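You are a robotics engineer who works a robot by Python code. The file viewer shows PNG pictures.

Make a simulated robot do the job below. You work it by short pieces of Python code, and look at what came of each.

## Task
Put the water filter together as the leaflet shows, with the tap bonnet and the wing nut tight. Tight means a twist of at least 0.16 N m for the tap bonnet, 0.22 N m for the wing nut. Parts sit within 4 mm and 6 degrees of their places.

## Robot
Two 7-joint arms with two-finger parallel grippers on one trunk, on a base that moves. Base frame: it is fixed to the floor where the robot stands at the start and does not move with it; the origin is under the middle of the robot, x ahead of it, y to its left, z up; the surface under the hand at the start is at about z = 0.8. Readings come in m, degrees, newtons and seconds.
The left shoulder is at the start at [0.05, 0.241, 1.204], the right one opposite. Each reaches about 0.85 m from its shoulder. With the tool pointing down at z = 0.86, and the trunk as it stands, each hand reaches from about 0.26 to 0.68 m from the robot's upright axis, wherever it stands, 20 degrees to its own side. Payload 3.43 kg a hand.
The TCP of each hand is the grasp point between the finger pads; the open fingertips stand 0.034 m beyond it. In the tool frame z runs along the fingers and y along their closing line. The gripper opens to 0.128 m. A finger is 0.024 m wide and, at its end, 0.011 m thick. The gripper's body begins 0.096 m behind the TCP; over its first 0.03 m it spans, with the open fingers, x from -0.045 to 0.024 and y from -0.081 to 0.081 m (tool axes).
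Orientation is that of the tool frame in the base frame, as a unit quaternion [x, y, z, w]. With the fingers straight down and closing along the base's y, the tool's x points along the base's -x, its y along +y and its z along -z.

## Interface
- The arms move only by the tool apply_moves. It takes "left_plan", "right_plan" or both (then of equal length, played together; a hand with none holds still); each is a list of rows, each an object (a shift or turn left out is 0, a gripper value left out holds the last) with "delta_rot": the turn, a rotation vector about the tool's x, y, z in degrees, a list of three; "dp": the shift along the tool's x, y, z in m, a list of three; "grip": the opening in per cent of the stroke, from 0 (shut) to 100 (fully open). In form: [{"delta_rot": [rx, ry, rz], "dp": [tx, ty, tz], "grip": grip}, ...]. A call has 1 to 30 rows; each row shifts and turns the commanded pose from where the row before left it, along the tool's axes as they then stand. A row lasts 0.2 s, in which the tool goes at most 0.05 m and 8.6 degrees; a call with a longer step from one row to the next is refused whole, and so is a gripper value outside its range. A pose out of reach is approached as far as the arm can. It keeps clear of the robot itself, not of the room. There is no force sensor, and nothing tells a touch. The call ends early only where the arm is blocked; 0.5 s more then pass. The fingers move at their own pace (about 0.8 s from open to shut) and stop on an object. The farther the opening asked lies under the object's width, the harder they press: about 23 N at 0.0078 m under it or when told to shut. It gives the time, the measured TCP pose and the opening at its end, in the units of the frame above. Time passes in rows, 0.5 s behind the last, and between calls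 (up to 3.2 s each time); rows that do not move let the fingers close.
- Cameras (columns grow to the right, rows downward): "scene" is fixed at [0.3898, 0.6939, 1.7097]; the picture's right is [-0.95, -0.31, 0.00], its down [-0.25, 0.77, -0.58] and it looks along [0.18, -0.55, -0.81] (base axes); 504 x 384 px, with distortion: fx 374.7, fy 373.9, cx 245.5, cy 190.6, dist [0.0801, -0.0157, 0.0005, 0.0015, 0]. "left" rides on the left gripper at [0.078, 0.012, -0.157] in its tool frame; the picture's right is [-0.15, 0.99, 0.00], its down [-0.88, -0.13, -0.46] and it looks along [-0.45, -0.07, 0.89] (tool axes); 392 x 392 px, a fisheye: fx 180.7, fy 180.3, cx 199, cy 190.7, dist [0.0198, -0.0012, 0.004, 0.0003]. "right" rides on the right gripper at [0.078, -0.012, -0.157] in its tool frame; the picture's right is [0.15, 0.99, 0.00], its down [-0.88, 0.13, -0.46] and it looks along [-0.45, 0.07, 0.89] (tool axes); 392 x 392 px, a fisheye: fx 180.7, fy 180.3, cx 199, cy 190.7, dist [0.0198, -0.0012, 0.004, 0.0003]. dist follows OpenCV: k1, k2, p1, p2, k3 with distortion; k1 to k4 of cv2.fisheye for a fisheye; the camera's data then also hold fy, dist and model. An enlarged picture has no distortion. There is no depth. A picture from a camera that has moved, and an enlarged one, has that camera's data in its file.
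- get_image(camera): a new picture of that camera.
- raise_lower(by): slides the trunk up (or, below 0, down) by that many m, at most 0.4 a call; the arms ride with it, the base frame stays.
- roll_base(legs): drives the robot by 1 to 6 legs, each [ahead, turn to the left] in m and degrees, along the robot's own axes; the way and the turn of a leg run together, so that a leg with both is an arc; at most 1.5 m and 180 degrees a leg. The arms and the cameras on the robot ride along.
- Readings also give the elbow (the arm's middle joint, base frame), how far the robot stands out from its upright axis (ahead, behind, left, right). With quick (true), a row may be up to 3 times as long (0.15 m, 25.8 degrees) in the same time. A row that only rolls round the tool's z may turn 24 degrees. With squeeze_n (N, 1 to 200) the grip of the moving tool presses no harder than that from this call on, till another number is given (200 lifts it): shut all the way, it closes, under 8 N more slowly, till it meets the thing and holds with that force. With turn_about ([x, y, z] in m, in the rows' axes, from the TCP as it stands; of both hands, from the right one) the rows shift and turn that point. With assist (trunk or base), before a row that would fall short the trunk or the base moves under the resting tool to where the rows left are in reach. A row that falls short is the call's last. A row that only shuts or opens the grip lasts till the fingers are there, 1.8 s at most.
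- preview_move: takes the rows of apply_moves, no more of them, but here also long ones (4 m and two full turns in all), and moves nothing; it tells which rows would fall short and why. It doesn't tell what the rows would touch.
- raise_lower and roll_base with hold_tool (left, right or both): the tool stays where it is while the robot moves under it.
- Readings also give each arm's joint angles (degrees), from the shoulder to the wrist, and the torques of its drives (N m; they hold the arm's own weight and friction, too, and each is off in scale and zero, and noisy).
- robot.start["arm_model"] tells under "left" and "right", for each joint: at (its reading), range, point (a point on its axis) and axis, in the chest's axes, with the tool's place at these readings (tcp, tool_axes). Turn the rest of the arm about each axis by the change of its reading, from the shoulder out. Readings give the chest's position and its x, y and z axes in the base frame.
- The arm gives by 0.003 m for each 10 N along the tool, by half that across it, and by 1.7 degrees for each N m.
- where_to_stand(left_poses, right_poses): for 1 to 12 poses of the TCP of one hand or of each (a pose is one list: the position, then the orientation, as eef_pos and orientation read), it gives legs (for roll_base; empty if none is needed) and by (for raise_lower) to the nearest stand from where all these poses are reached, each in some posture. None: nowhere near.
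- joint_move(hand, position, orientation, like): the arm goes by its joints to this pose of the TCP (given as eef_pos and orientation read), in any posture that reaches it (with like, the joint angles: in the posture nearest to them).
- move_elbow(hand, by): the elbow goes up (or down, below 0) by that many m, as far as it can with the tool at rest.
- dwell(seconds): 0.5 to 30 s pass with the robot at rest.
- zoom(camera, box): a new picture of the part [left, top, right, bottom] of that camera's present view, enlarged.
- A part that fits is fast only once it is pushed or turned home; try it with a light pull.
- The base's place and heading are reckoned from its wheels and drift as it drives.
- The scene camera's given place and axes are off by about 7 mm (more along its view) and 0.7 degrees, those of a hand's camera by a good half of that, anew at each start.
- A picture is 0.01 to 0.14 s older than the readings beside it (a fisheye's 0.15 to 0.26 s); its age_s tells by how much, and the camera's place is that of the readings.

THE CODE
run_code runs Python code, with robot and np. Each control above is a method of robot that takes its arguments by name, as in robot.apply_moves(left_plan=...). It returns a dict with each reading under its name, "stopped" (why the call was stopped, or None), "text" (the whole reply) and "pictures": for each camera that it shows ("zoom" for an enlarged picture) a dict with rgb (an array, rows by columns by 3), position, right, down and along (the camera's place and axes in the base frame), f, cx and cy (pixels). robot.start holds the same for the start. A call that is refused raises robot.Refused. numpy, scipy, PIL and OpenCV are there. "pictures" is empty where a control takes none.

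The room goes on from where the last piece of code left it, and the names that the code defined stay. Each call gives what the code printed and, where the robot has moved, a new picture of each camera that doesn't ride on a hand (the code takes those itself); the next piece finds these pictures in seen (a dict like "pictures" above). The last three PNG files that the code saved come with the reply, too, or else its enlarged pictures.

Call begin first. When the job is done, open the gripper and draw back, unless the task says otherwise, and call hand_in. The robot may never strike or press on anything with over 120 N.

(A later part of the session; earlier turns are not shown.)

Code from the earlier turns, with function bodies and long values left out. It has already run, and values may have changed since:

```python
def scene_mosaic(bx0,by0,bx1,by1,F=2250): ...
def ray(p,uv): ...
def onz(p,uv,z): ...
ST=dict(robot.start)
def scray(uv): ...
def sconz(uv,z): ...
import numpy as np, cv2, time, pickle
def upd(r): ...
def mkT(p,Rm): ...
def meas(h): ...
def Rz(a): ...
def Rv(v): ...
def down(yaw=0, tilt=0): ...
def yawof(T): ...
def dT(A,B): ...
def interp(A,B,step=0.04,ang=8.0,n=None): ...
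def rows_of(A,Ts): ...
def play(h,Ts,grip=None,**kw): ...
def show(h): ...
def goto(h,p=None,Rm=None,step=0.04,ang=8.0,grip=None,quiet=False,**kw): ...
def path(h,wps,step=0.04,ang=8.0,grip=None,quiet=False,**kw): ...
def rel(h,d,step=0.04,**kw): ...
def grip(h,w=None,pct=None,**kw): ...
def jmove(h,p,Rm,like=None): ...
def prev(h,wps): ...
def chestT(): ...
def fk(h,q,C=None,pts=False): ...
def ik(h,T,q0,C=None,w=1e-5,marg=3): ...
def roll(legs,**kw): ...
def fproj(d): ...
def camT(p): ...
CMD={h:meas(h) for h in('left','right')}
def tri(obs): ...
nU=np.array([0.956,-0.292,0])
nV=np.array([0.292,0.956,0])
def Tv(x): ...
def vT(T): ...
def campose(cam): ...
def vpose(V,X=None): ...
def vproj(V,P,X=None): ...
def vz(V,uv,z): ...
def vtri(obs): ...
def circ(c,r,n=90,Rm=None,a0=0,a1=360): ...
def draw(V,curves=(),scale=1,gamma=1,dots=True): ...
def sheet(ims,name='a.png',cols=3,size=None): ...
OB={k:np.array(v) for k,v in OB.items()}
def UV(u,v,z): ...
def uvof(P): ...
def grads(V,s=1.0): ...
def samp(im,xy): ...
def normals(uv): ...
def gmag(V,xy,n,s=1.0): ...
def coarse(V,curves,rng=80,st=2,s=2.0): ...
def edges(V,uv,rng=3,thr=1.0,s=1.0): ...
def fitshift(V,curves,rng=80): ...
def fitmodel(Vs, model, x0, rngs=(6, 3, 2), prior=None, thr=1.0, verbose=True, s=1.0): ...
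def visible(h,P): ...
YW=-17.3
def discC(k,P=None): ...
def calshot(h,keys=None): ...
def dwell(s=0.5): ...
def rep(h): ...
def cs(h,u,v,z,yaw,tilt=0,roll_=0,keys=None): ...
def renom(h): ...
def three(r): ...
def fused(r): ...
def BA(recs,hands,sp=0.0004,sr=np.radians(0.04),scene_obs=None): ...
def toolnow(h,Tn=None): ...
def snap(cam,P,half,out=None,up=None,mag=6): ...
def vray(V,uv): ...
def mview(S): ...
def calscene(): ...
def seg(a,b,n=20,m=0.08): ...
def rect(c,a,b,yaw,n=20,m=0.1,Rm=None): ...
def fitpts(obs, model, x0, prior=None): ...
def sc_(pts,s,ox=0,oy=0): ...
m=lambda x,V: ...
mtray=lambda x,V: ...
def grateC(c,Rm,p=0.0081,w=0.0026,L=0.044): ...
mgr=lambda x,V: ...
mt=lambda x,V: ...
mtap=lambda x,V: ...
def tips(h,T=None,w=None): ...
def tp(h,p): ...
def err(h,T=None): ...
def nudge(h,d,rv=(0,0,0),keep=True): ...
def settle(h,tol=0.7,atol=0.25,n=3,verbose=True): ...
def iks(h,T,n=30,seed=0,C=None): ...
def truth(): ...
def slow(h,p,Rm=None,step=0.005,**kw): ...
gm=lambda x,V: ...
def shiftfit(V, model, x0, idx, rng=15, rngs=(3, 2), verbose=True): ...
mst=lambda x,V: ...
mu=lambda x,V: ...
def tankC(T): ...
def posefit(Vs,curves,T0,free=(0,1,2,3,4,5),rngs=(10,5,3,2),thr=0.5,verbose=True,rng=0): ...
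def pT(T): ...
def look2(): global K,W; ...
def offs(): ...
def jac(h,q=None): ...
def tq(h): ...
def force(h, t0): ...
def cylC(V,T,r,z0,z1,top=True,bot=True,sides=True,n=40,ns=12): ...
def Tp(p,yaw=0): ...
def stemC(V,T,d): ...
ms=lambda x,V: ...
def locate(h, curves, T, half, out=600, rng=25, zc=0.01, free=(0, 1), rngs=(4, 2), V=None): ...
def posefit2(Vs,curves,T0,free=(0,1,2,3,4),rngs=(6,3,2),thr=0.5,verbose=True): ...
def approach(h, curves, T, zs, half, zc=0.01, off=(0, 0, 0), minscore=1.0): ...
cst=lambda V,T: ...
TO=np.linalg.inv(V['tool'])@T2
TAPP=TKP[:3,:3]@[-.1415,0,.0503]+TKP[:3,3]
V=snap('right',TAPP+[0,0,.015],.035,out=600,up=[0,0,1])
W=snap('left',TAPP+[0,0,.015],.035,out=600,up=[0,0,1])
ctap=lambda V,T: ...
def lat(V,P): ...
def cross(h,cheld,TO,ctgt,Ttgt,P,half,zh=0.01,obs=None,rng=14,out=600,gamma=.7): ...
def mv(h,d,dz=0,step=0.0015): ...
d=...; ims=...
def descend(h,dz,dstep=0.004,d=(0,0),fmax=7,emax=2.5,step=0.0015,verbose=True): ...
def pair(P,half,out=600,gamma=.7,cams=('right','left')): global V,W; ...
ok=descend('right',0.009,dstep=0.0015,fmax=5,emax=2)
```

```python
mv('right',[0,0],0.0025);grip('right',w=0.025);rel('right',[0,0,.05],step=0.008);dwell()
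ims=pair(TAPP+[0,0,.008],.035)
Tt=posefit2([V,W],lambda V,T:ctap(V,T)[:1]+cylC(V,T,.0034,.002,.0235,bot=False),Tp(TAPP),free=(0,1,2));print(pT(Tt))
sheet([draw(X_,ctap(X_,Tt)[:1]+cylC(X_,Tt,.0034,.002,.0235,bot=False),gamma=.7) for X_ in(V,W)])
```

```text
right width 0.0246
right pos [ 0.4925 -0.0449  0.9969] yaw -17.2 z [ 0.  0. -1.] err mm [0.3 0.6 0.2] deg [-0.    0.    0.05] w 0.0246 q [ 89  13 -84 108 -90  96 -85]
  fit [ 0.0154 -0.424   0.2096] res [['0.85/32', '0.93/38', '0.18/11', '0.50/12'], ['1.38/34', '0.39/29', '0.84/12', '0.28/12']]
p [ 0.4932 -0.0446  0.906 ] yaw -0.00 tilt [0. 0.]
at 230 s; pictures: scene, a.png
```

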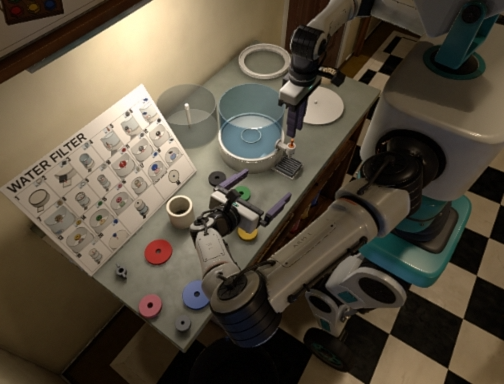

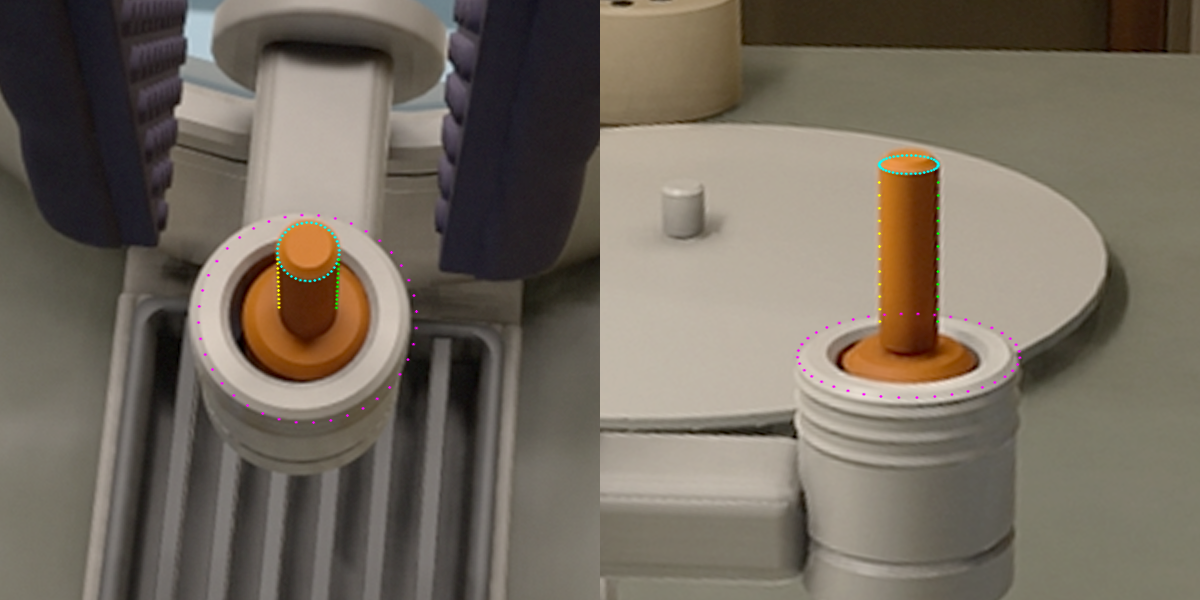

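```python
PIN=Tt[:3,3].copy()
OBSR=(UV(.47,-.09,.91),down(YW-90,-68))
wr=[(UV(.47,-.10,1.0),down(YW-45,-20)),OBSR]
wl=[(UV(.46,.42,1.0),down(YW+45,-25)),(UV(.47,.62,.96),down(YW+30))]
print(prev('right',wr),prev('left',wl))
OB.update(bonnet=np.array([.609,.496,.81]),handle=np.array([.630,.155,.81]),wing=np.array([.811,.425,.81]),sleeve=np.array([.733,.225,.83]))
path('left',wl[:1],step=0.03,ang=6,grip=45);dwell()
LV={k:[snap('left',OB[k],hf,out=500,up=[0,0,1])] for k,hf in(('handle',.035),('sleeve',.06)) }
path('left',wl[1:],step=0.03,ang=6)
path('right',wr,step=0.03,ang=6,grip=100);dwell()
LV['bonnet']=[snap('left',OB['bonnet'],.035,out=500,up=[0,0,1]),snap('right',OB['bonnet'],.035,out=500,up=[0,0,1])]
LV['handle'].append(snap('right',OB['handle'],.035,out=500,up=[0,0,1]));LV['sleeve'].append(snap('right',OB['sleeve'],.06,out=500,up=[0,0,1]))
sheet(LV['bonnet']+LV['handle']+LV['sleeve'])
```

```text
every row is in reach every row is in reach
left pos [0.5622 0.2671 0.9982] yaw 28.0 z [-0.368 -0.202 -0.907] err mm [-0.2 -0.1 -1.8] deg [-0.23 -0.31  0.34] w 0.0582 q [  98   79  -98  111  -64   95 -102]
left pos [0.6312 0.4573 0.9576] yaw 12.7 z [ 0.    -0.002 -1.   ] err mm [ 0.8  1.8 -2.4] deg [-0.11 -0.01  0.04] w 0.0582 q [  94   97  -95  104  -90   90 -142]
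right pos [ 0.4227 -0.2228  0.9083] yaw -107.3 z [ 0.274  0.886 -0.374] err mm [-0.3  0.5 -1.7] deg [0.11 0.15 0.05] w 0.1279 q [  40   77  -74  109  -29   49 -107]
at 240 s; pictures: scene, a.png
```

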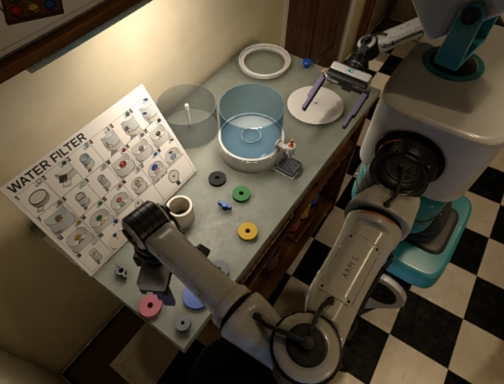

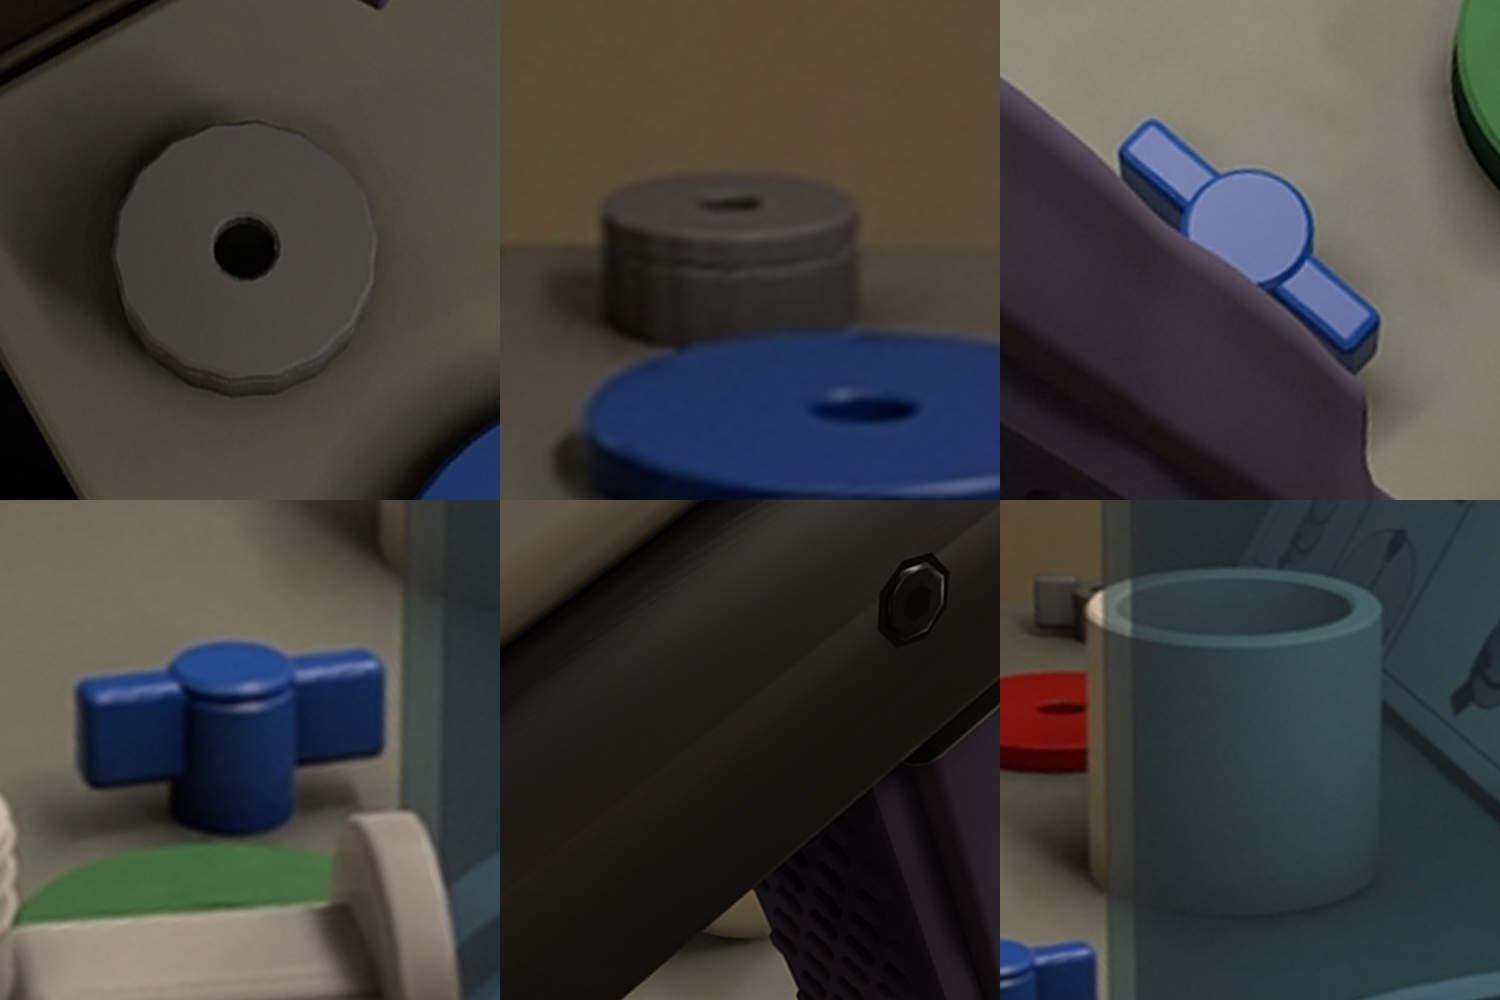

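```python
Va,Vb=LV['bonnet']
top,e=vtri([(Va,(246,248)),(Vb,(231,204))]);print(top,e)
def bonC(V,T,d): return cylC(V,T,d[0],0.001,d[1])+[circ([0,0,d[1]],d[2],24)@T[:3,:3].T+T[:3,3]]
mb=lambda x,V:bonC(V,Tp(np.r_[x[:2],.8]),x[2:])
BON=fitmodel([Va,Vb],mb,np.r_[top[:2],.018,top[2]-.8-.0005,.0042],rngs=(5,3,2))
cbo=lambda V,T:bonC(V,T,BON[2:])
goto('left',[BON[0],BON[1],.90],down(90),step=0.02,ang=8,grip=41)
Ts,V,ims,d=approach('left',cbo,Tp([BON[0],BON[1],.8]),[.88,.86,.8388],0.04,zc=.012)
sheet(ims)
```

```text
[0.6081 0.4949 0.8157] [0.27 0.27]
  fit [0.6079 0.4949 0.0179 0.0157 0.0038] res [['1.00/38', '0.13/12', '1.37/12', '0.88/19', '0.75/19'], ['0.72/19', '1.28/11', '0.36/7', '1.51/13', '0.64/20']]
left pos [0.6072 0.4961 0.8982] yaw 90.2 z [-0.004 -0.001 -1.   ] err mm [-0.7  1.2 -1.8] deg [-0.08  0.24  0.16] w 0.0533 q [ 86 102 -98 103 -92  78 -71]
  z 0.8785 part [0.6075 0.4938 0.8   ] part-tool mm [ 0.6 -0.3] score 1.9
  z 0.8578 part [0.6074 0.4934 0.8   ] part-tool mm [-0.2 -1.5] score 1.9
  z 0.8374 part [0.6075 0.4939 0.8   ] part-tool mm [-0.7 -0.6] score 1.8
at 248 s; pictures: scene, a.png
```

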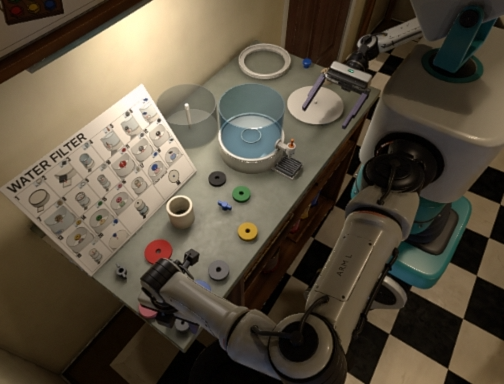

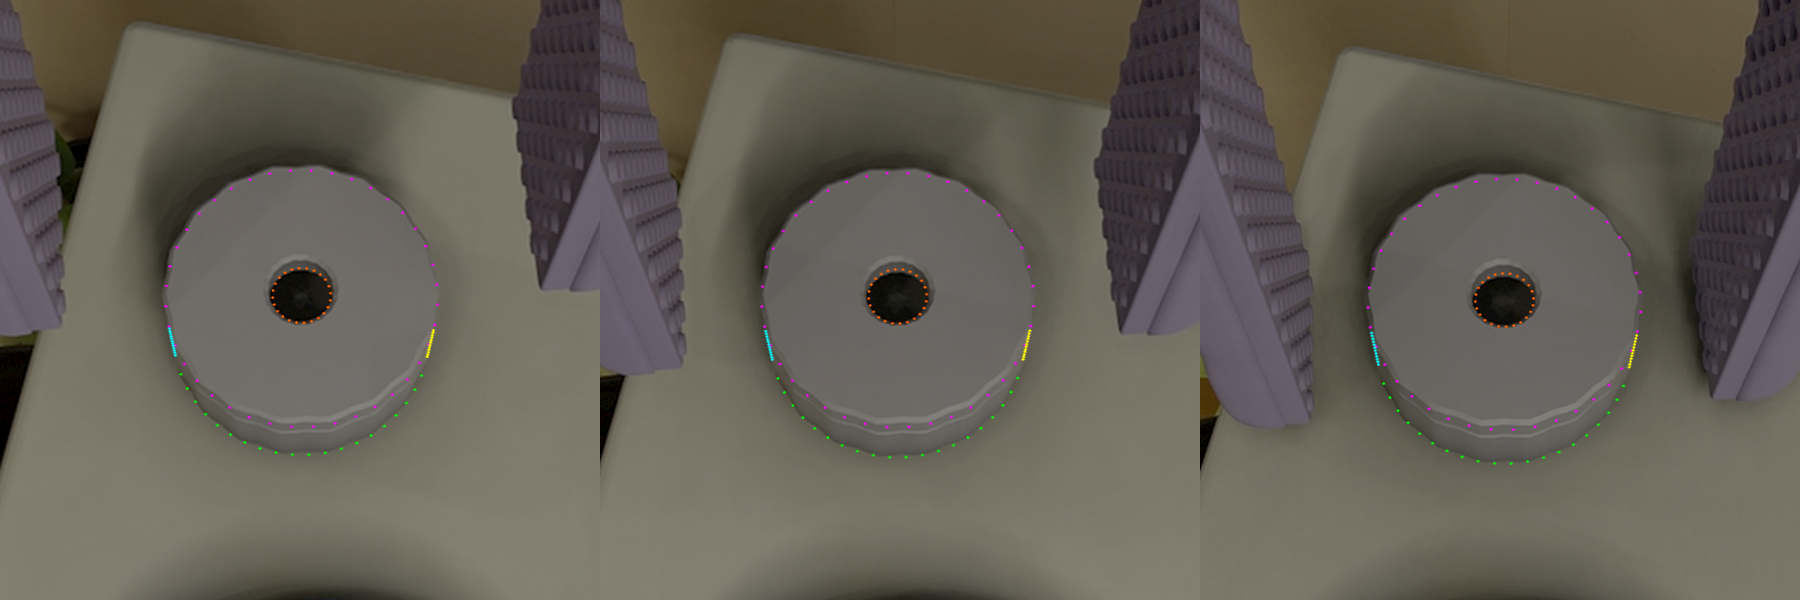

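```python
BON[3]=0.0163;BON[4]=0.004
mv('left',d*0.7,0.0015)
grip('left',w=0.041);grip('left',pct=0);dwell()
T2,V,scor=locate('left',cbo,Ts,0.04,zc=.012,rng=12);TO=np.linalg.inv(V['tool'])@T2;print(TO[:3,3],scor);ims=[draw(V,cbo(V,T2),gamma=.6)]
rel('left',[0,0,.04],step=0.008)
path('left',[(UV(.45,.60,.99),None),(UV(.47,.35,1.0),down(YW+30)),(UV(.47,.15,1.0),down(YW))],step=0.03)
goto('left',PIN+[0,0,.082],step=0.012);slow('left',PIN+[0,0,.072],step=0.003);dwell()
def tappin(V,T): return [circ(T[:3,3],.0131,40)]+cylC(V,T,.0034,.002,.0238,bot=False)
d,im2=cross('left',cbo,TO,tappin,Tp(PIN),PIN+[0,0,.025],.04,zh=.012)
sheet(ims+im2)
```

```text
left width 0.0409
left width 0.0351
[-0.0002  0.      0.0391] 1.803435505483751
left pos [0.6086 0.4937 0.8791] yaw 90.0 z [-0.003 -0.003 -1.   ] err mm [ 0.9  0.5 -1.2] deg [-0.16  0.16 -0.  ] w 0.0351 q [ 82 100 -99 102 -92  74 -71]
left pos [0.4931 0.0067 1.0016] yaw -17.2 z [-0.002  0.002 -1.   ] err mm [-0.   0.5  1.6] deg [0.13 0.1  0.05] w 0.0351 q [ 95  26 -86 120 -84  93 -86]
left pos [ 0.4917 -0.0449  0.9876] yaw -17.1 z [ 0.002 -0.002 -1.   ] err mm [-1.5 -0.3 -0.4] deg [-0.13 -0.1   0.16] w 0.0351 q [ 92  17 -89 111 -87  91 -85]
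left pos [ 0.4925 -0.0431  0.9784] yaw -17.1 z [ 0.001 -0.004 -1.   ] err mm [-0.7  1.5  0.4] deg [-0.24 -0.08  0.16] w 0.0351 q [ 92  17 -90 111 -88  90 -86]
  target-held mm [0.44 0.15] own view [0.35 0.19] held z 0.9392 err [-1.   0.7  0.4] [-0.3  0.1  0.2]
at 260 s; pictures: scene, a.png
```

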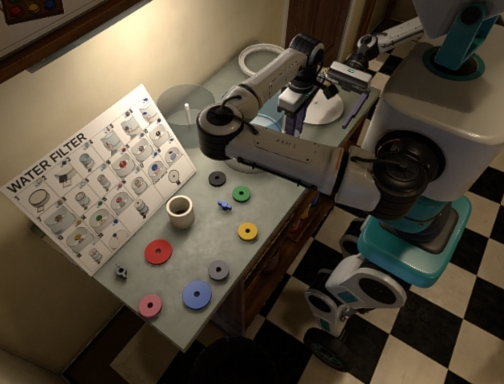

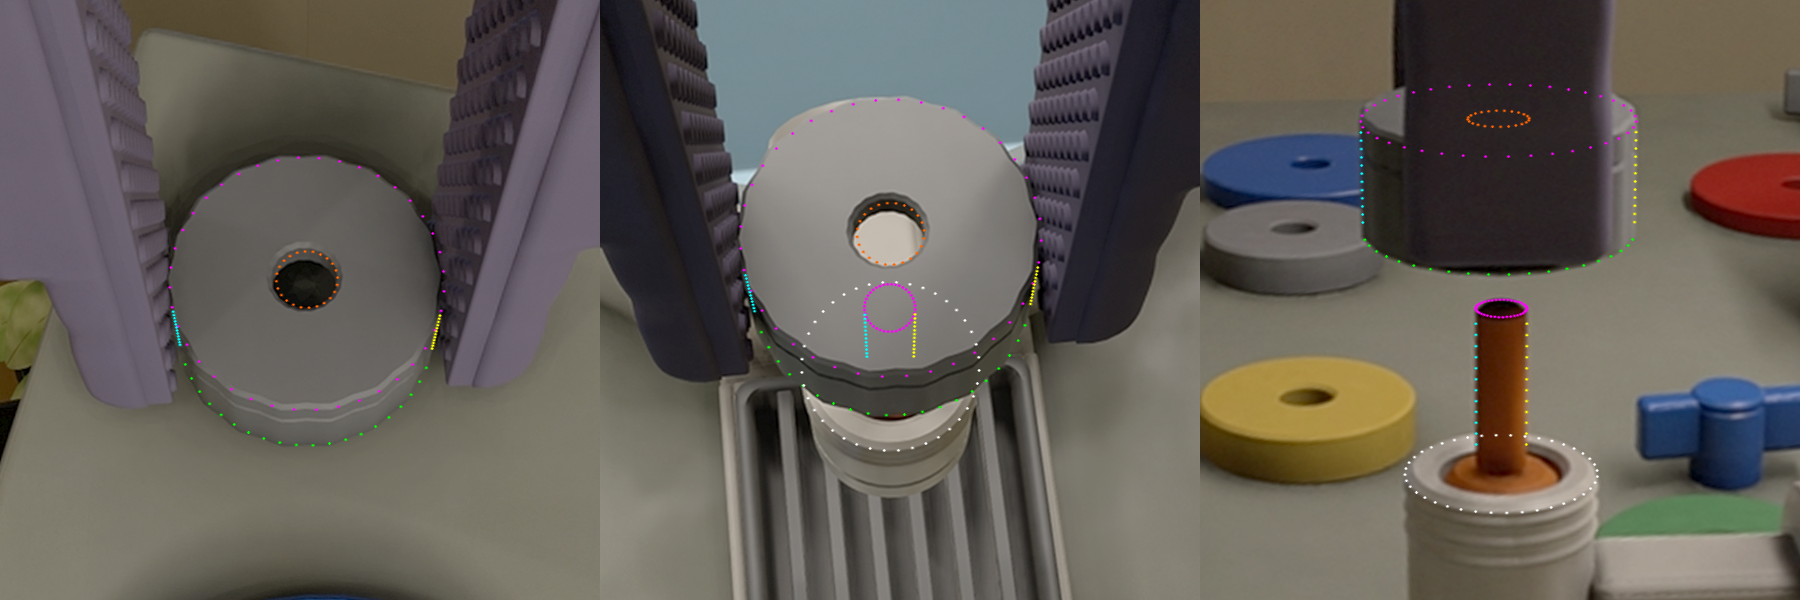

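```python
mv('left',d*0.8-nV[:2]*0.0003,-0.017,step=0.002)
def tapbody(V,T): return cylC(V,T,.013,-.028,-.001,top=False)
d,im2=cross('left',cbo,TO,tappin,Tp(PIN),PIN+[0,0,.015],.03,zh=.012,rng=0,out=800)
sheet(im2)
```

```text
target-held mm [-0.74 -1.05] own view [-1.02 -0.93] held z 0.9212 err [ 0.3  1.4 -0.7] [-0.3 -0.1  0.1]
at 263 s; pictures: scene, a.png
```

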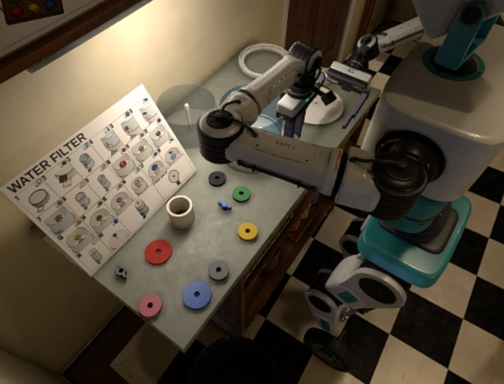

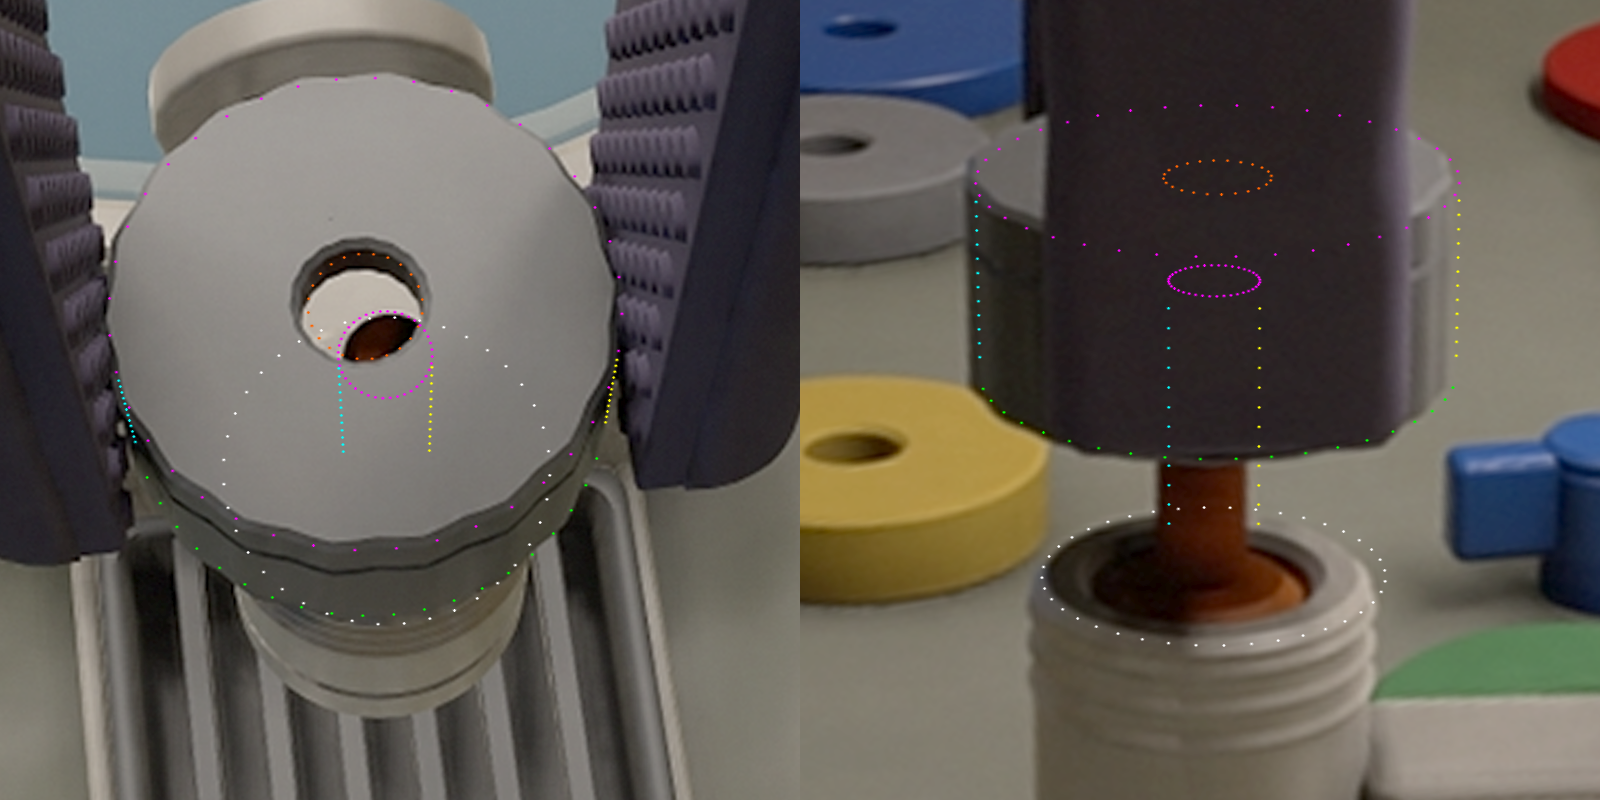

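```python
mv('left',-nV[:2]*0.0017-nU[:2]*0.0005,0)
ims=pair(PIN+[0,0,.015],.03,out=800,cams=('left','right'));print(err('left'));sheet(ims)
```

```text
(array([-0.8731,  1.3791, -0.346 ]), array([-0.2574,  0.0405,  0.0951]))
at 264 s; pictures: scene, a.png
```

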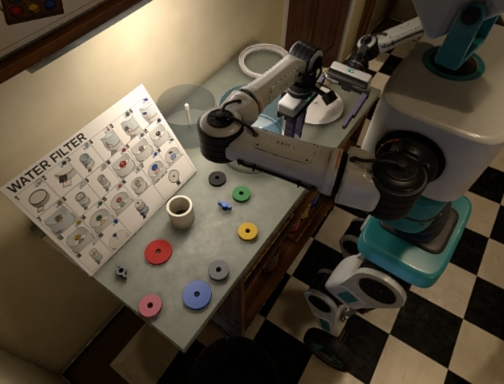

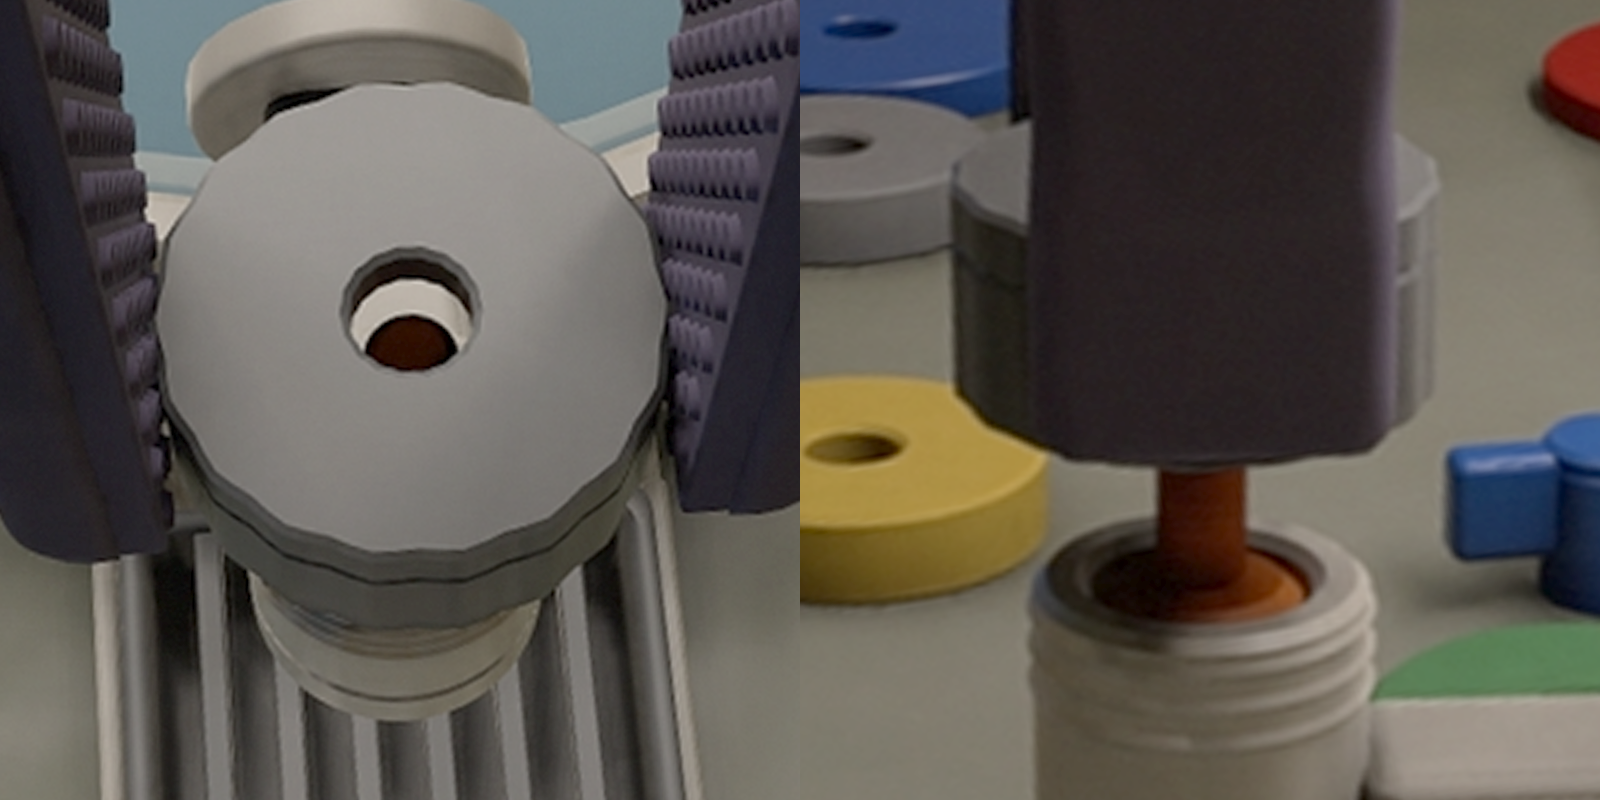

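```python
ok=descend('left',0.012,dstep=0.003,d=nU[:2]*0.0003+nV[:2]*0.0003,fmax=5,emax=2);print(ok)
ims=pair(PIN+[0,0,.008],.03,out=800,cams=('left','right'));sheet(ims)
```

```text
down 3.0 z 0.9586 err [-0.6  0.2  0.6] [-0.3 -0.1  0.1] F [ 0.3  0.2 -0.4]
  down 6.0 z 0.9550 err [-0.9  0.3  0. ] [-0.3  0.1  0. ] F [ 0.6  0.5 -0.1]
  down 9.0 z 0.9516 err [ 0.6  0.4 -0.4] [-0.4 -0.   0.2] F [ 0.7  0.7 -0.2]
  down 12.0 z 0.9492 err [-0.4  1.5  0.2] [-0.3  0.1  0.1] F [ 0.2 -0.6 -0.6]
True
at 269 s; pictures: scene, a.png
```

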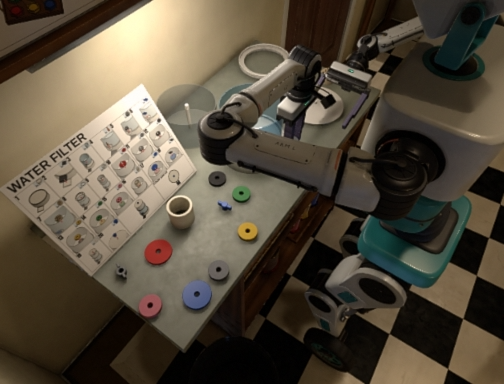

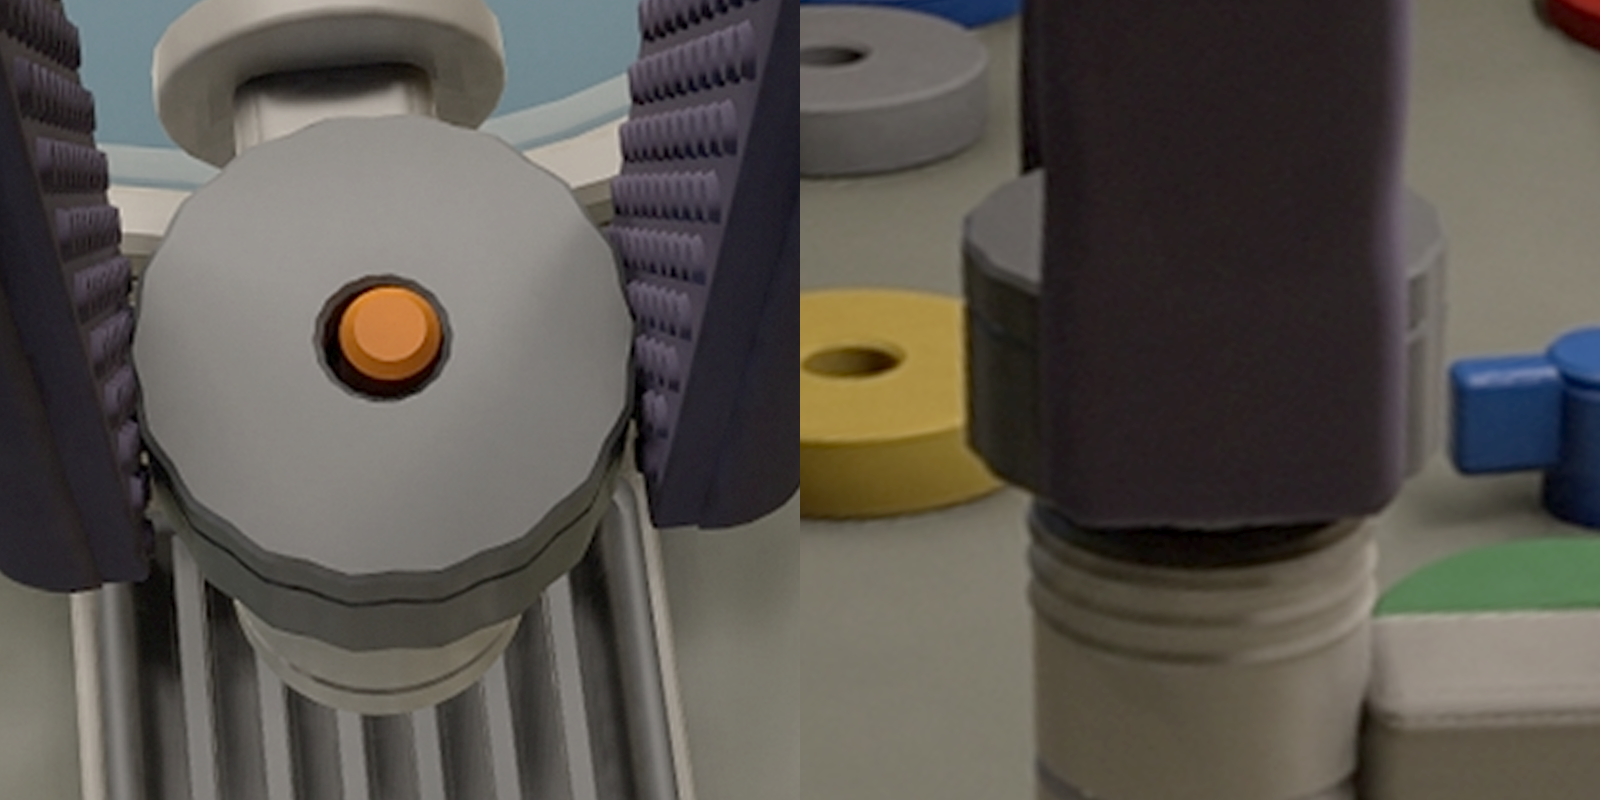

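```python
ok=descend('left',0.015,dstep=0.0015,d=nV[:2]*0.0003,fmax=3,emax=1.5);print(ok)
ims=pair(PIN+[0,0,.004],.03,out=800,cams=('left','right'));sheet(ims)
```

```text
down 1.5 z 0.9474 err [ 0.7  1.6 -0.1] [-0.3 -0.   0.1] F [ 0.3  0.2 -0.3]
  down 3.0 z 0.9457 err [ 0.1  0.8 -0.3] [-0.3 -0.1  0. ] F [0.5 0.9 0.1]
  down 4.5 z 0.9446 err [0.2 0.3 0.1] [-0.4  0.   0.2] F [ 0.7  0.4 -0.3]
  down 6.0 z 0.9417 err [-0.   1.1 -1.3] [-0.3  0.1  0.1] F [ 0.6  1.2 -0.2]
  down 7.5 z 0.9408 err [-0.5  0.8 -0.7] [-0.3  0.1  0.1] F [0.1 0.5 0.4]
  down 9.0 z 0.9399 err [-0.3  0.8 -0.1] [-0.3 -0.1  0.2] F [1.5 1.3 2.2]
  down 10.5 z 0.9399 err [-0.5  0.8  1.4] [-0.3 -0.1  0.2] F [1.  0.9 4.8]
  down 12.0 z 0.9396 err [-0.9  1.   2.7] [-0.1 -0.1  0.2] F [ 0.3  3.3 10. ]
False
at 277 s; pictures: scene, a.png
```

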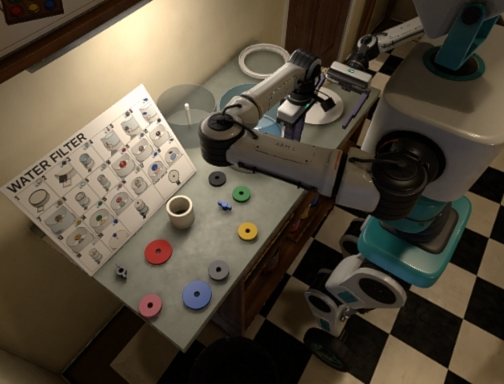

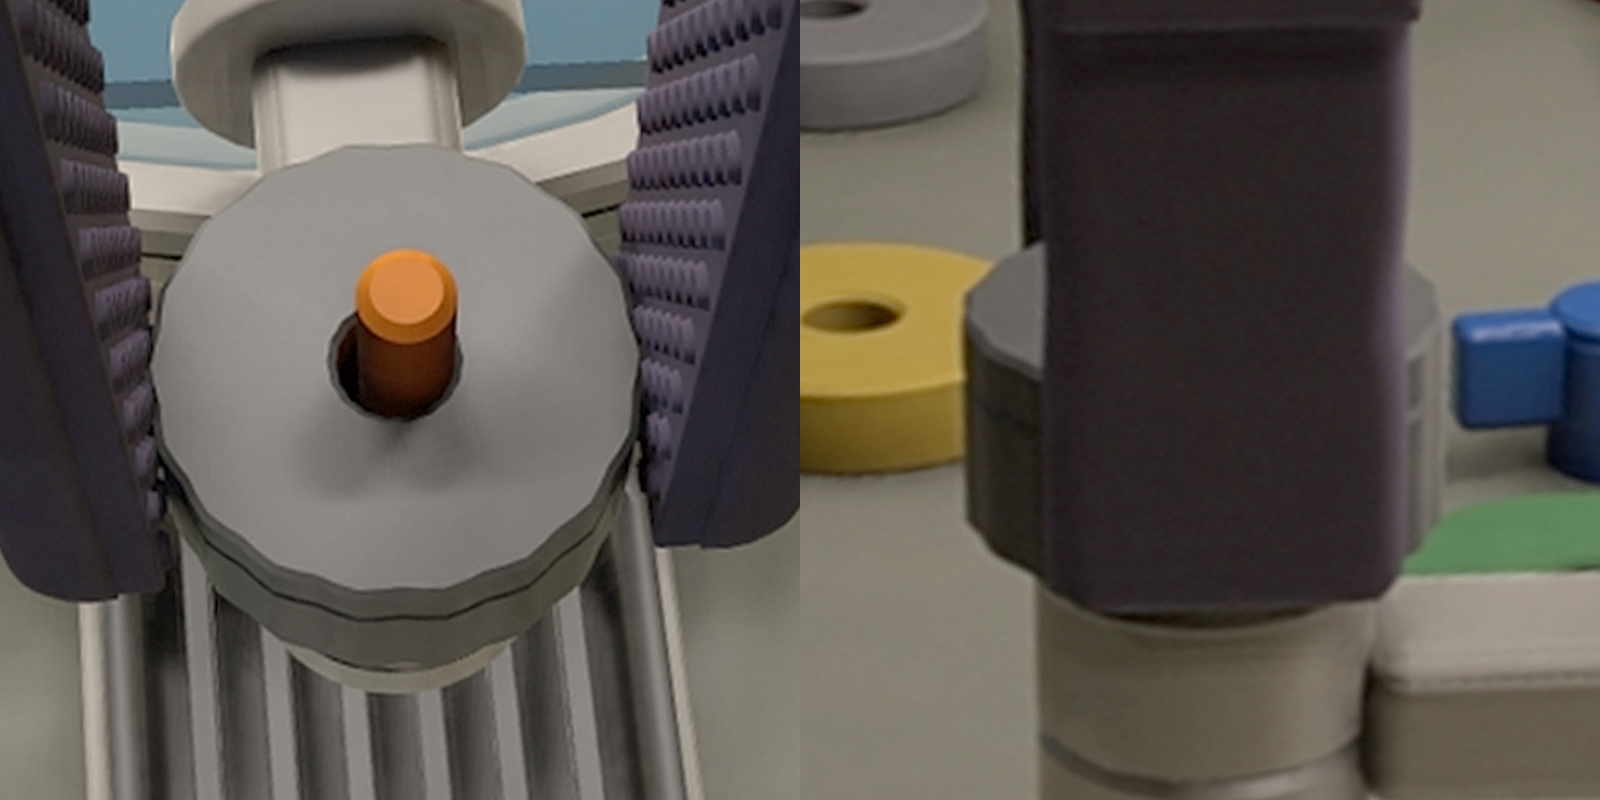

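```python
def twist(h,deg,dz=0,ang=8,d=(0,0)):
    A=CMD[h];n=max(1,int(np.ceil(abs(deg)/ang)))
    Ts=[mkT(A[:3,3]+np.r_[d[0],d[1],dz]*i/n,Rz(deg*i/n)@A[:3,:3]) for i in range(1,n+1)]
    play(h,Ts)
def stat(h,t0):
    T=toolnow(h);e,a=dT(CMD[h],T)
    print('  q7 %.0f z %.4f err'%(ST[h+'_joint angles'][6],T[2,3]),e.round(1),a.round(1),'F',force(h,t0).round(1),'t7',tq(h)[6],'w',ST[h+'_width']);return T,e,a
mv('left',[0,0],0.0015)
t0=tq('left');stat('left',t0)
for i in range(5):
    twist('left',-15,ang=5);stat('left',t0)
ims=pair(PIN+[0,0,.004],.03,out=800,cams=('left','right'));sheet(ims)
```

```text
q7 -86 z 0.9394 err [-1.   1.   0.9] [-0.2 -0.   0.1] F [-0. -0. -0.] t7 -0.05 w 0.0351
  q7 -101 z 0.9397 err [-0.4  0.8  1.2] [-0.1 -0.   0. ] F [-0.1 -0.1 -1.5] t7 -0.1 w 0.0351
  q7 -116 z 0.9398 err [-0.6  1.   1.3] [-0.3 -0.1  0. ] F [-0.9 -4.3 -3.4] t7 -0.1 w 0.0351
  q7 -131 z 0.9394 err [-0.7  1.3  0.9] [-0.3 -0.1 -0. ] F [ 0.1 -3.4 -2.6] t7 -0.1 w 0.0351
  q7 -146 z 0.9391 err [-0.6  1.1  0.6] [-0.1  0.1 -0. ] F [-0.4 -1.1 -2.2] t7 -0.09 w 0.0351
  q7 -161 z 0.9389 err [-0.5  0.8  0.4] [0.1 0.1 0. ] F [-0.9  1.  -1.8] t7 -0.1 w 0.0351
at 283 s; pictures: scene, a.png
```

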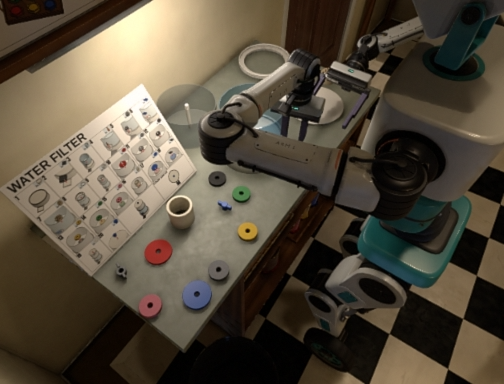

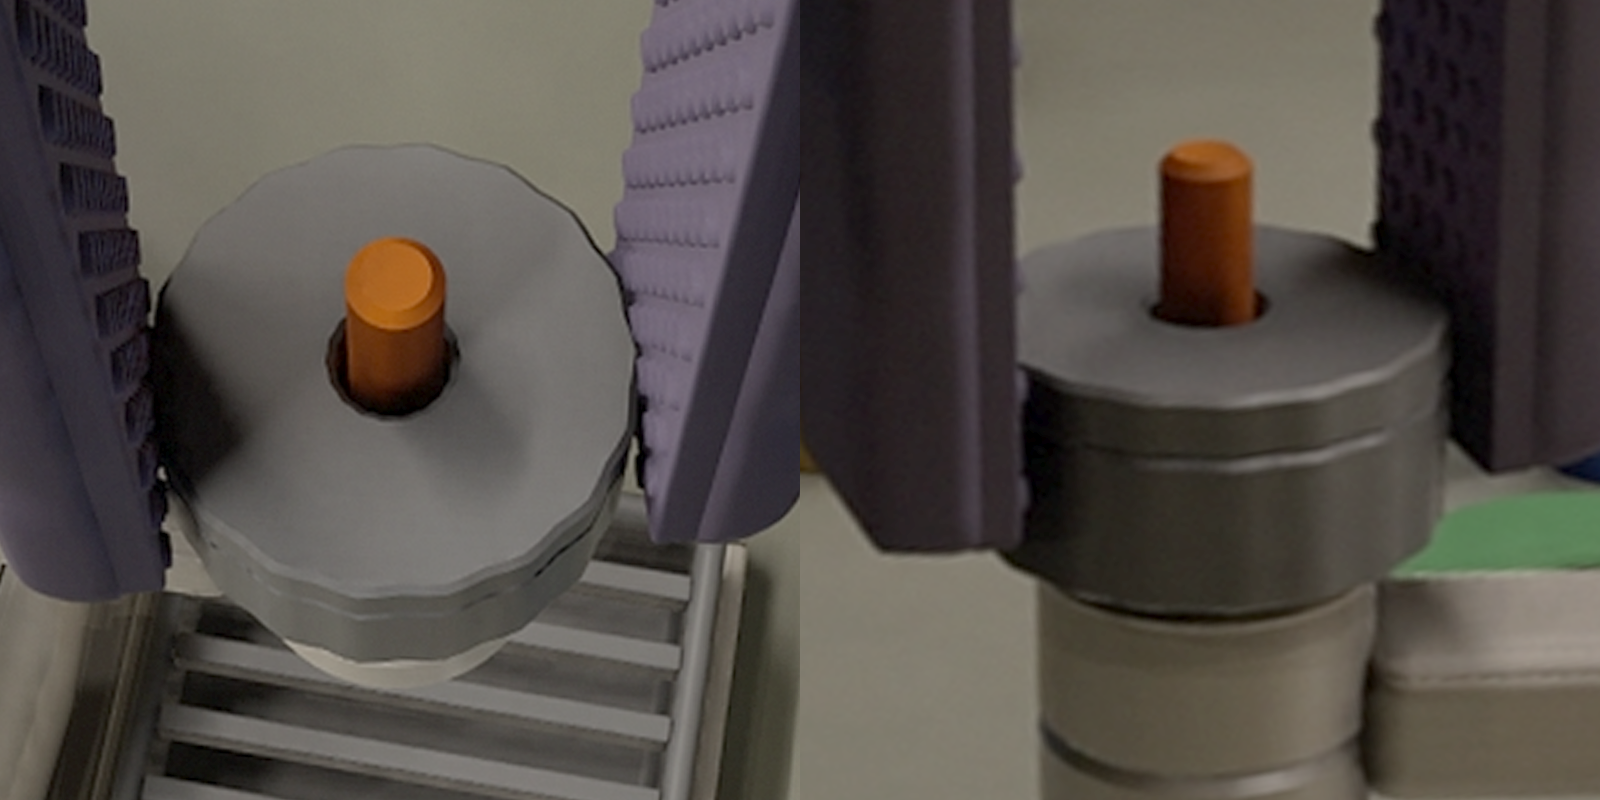

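```python
def rewind(h,w,q7=160):
    grip(h,w=w);dq=q7-ST[h+'_joint angles'][6]
    twist(h,dq,ang=20);dwell();print('  rewound',ST[h+'_joint angles'],*[e.round(1) for e in err(h)])
def screw(h,pitch,tstop,dstep=20,ang=5,q7min=-162,push=1.0):
    t0=tq(h)
    while ST[h+'_joint angles'][6]-dstep>q7min:
        twist(h,-dstep,dz=-pitch*dstep/360,ang=ang);T,e,a=stat(h,t0)
        if tq(h)[6]<tstop: return True
    return False
rewind('left',0.044)
ims=pair(PIN+[0,0,.004],.03,out=600,cams=('left','right'));sheet(ims)
```

```text
left width 0.0442
  rewound [81.4, 17.0, -87.1, 111.1, -97.6, 93.0, 159.7] [-1.1  2.1 -0.3] [-0.3 -0.   0.2]
at 288 s; pictures: scene, a.png
```

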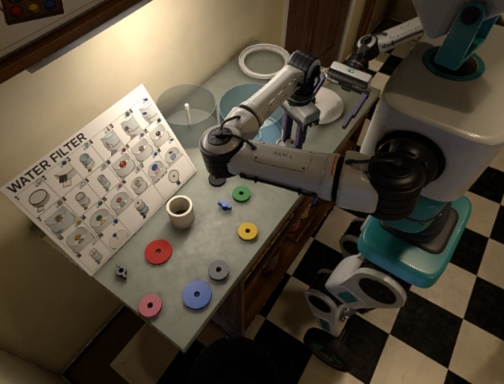

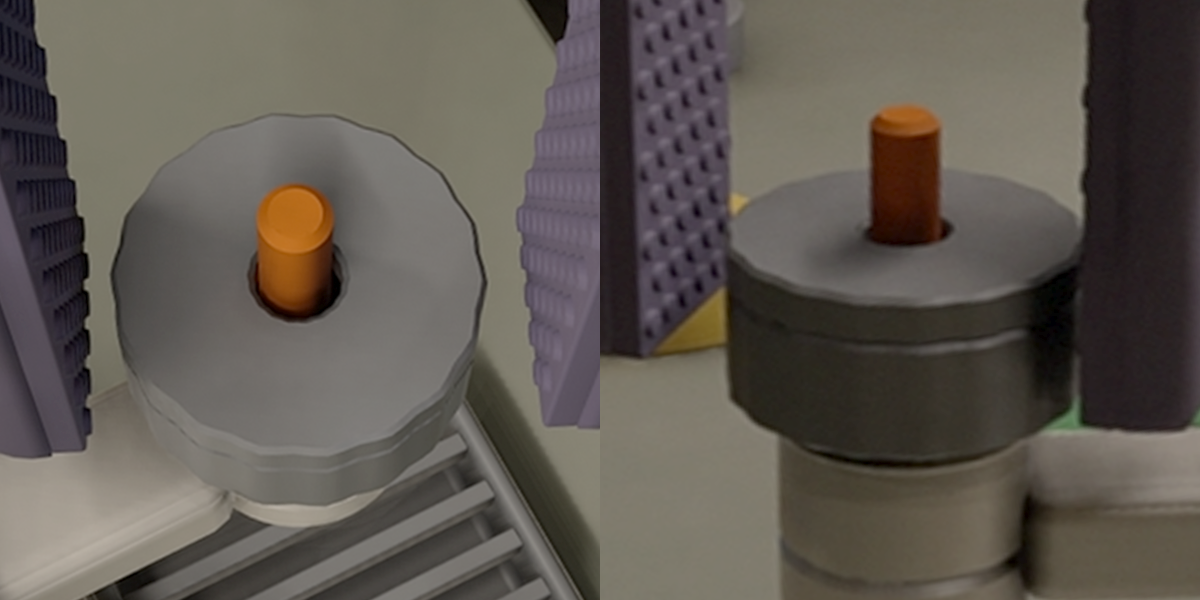

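```python
def recentre(h,curves,T,half,zc,tol=0.0005,n=3):
    for i in range(n):
        T2,V,scor=locate(h,curves,T,half,zc=zc,rng=20);d=(T2[:3,3]-V['tool'][:3,3])[:2]
        print('  part',T2[:3,3],'part-tool',(d*1000).round(1),'tool z %.4f'%V['tool'][2,3],'score %.1f'%scor)
        if np.linalg.norm(d)<tol or np.linalg.norm(d)>0.005: break
        mv(h,d*0.8)
    return T2,V
T2,V=recentre('left',cbo,Tp([PIN[0],PIN[1],.9005]),0.04,.012)
grip('left',pct=0);mv('left',[0,0],-0.001)
r=screw('left',0.0025,-0.2);print(r)
ims=pair(PIN+[0,0,.004],.03,out=600,cams=('left','right'));sheet(ims)
```

```text
part [ 0.4931 -0.0448  0.9005] part-tool [ 1.3 -1.1] tool z 0.9381 score 1.9
  part [ 0.4931 -0.045   0.9005] part-tool [0.7 0.5] tool z 0.9379 score 1.8
  part [ 0.4927 -0.0449  0.9005] part-tool [-0.3  0.3] tool z 0.9379 score 1.8
left width 0.035
  q7 139 z 0.9382 err [-1.9 -0.1  0.9] [-0.1  0.3  0.2] F [-0.6 -0.6 -3. ] t7 -0.09 w 0.035
  q7 119 z 0.9378 err [-0.9  0.4  0.6] [-0.   0.2  0.2] F [-1.4  0.5 -2.3] t7 -0.08 w 0.035
  q7 99 z 0.9373 err [-0.8  1.2  0.2] [0.1 0.3 0.3] F [-1.3 -1.1 -2.6] t7 -0.08 w 0.035
  q7 79 z 0.9378 err [-0.1  1.1  0.8] [ 0.2  0.2 -0. ] F [-0.3 -1.6 -5.1] t7 -0.08 w 0.035
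  q7 59 z 0.9369 err [-0.1  0.8  0.1] [0.  0.2 0. ] F [-1.1 -1.2 -3.4] t7 -0.09 w 0.035
  q7 39 z 0.9369 err [-0.4  1.6  0.3] [-0.   0.   0.2] F [ 1.8 -3.  -3.9] t7 -0.11 w 0.035
  q7 19 z 0.9369 err [-0.2  1.4  0.3] [ 0.1  0.2 -0.2] F [ 1.4  0.2 -1.7] t7 -0.09 w 0.035
  q7 -1 z 0.9363 err [-0.1  0.4 -0.1] [ 0.   0.1 -0. ] F [ 0.6 -0.9 -3. ] t7 -0.01 w 0.035
  q7 -20 z 0.9361 err [-0.1  0.5 -0.1] [0.  0.1 0.1] F [ 1.4  0.3 -1.9] t7 -0.11 w 0.035
  q7 -40 z 0.9358 err [-0.5  0.5 -0.3] [-0.   0.1 -0.1] F [ 0.7 -1.  -2.3] t7 -0.09 w 0.035
  q7 -60 z 0.9365 err [0.1 1.2 0.5] [-0.   0.3  0. ] F [ 0.3  2.2 -2. ] t7 -0.05 w 0.035
  q7 -81 z 0.9374 err [-0.3  0.2  1.6] [ 0.1  0.3 -0.2] F [-1.2  1.  -3. ] t7 -0.09 w 0.035
  q7 -100 z 0.9362 err [0.6 0.9 0.5] [0.2 0.2 0.1] F [ 0.4 -0.6 -3.1] t7 -0.1 w 0.035
  q7 -121 z 0.9357 err [0.4 1.4 0.1] [ 0.1  0.2 -0.2] F [-1.8  0.1 -3.5] t7 -0.09 w 0.035
  q7 -140 z 0.9361 err [0.4 0.8 0.7] [ 0.1  0.2 -0.1] F [ 1.2 -0.4 -4.6] t7 -0.02 w 0.035
  q7 -161 z 0.9370 err [0.9 1.2 1.7] [ 0.   0.3 -0.2] F [ 0.3  2.4 -2.3] t7 -0.05 w 0.035
False
at 311 s; pictures: scene, a.png
```

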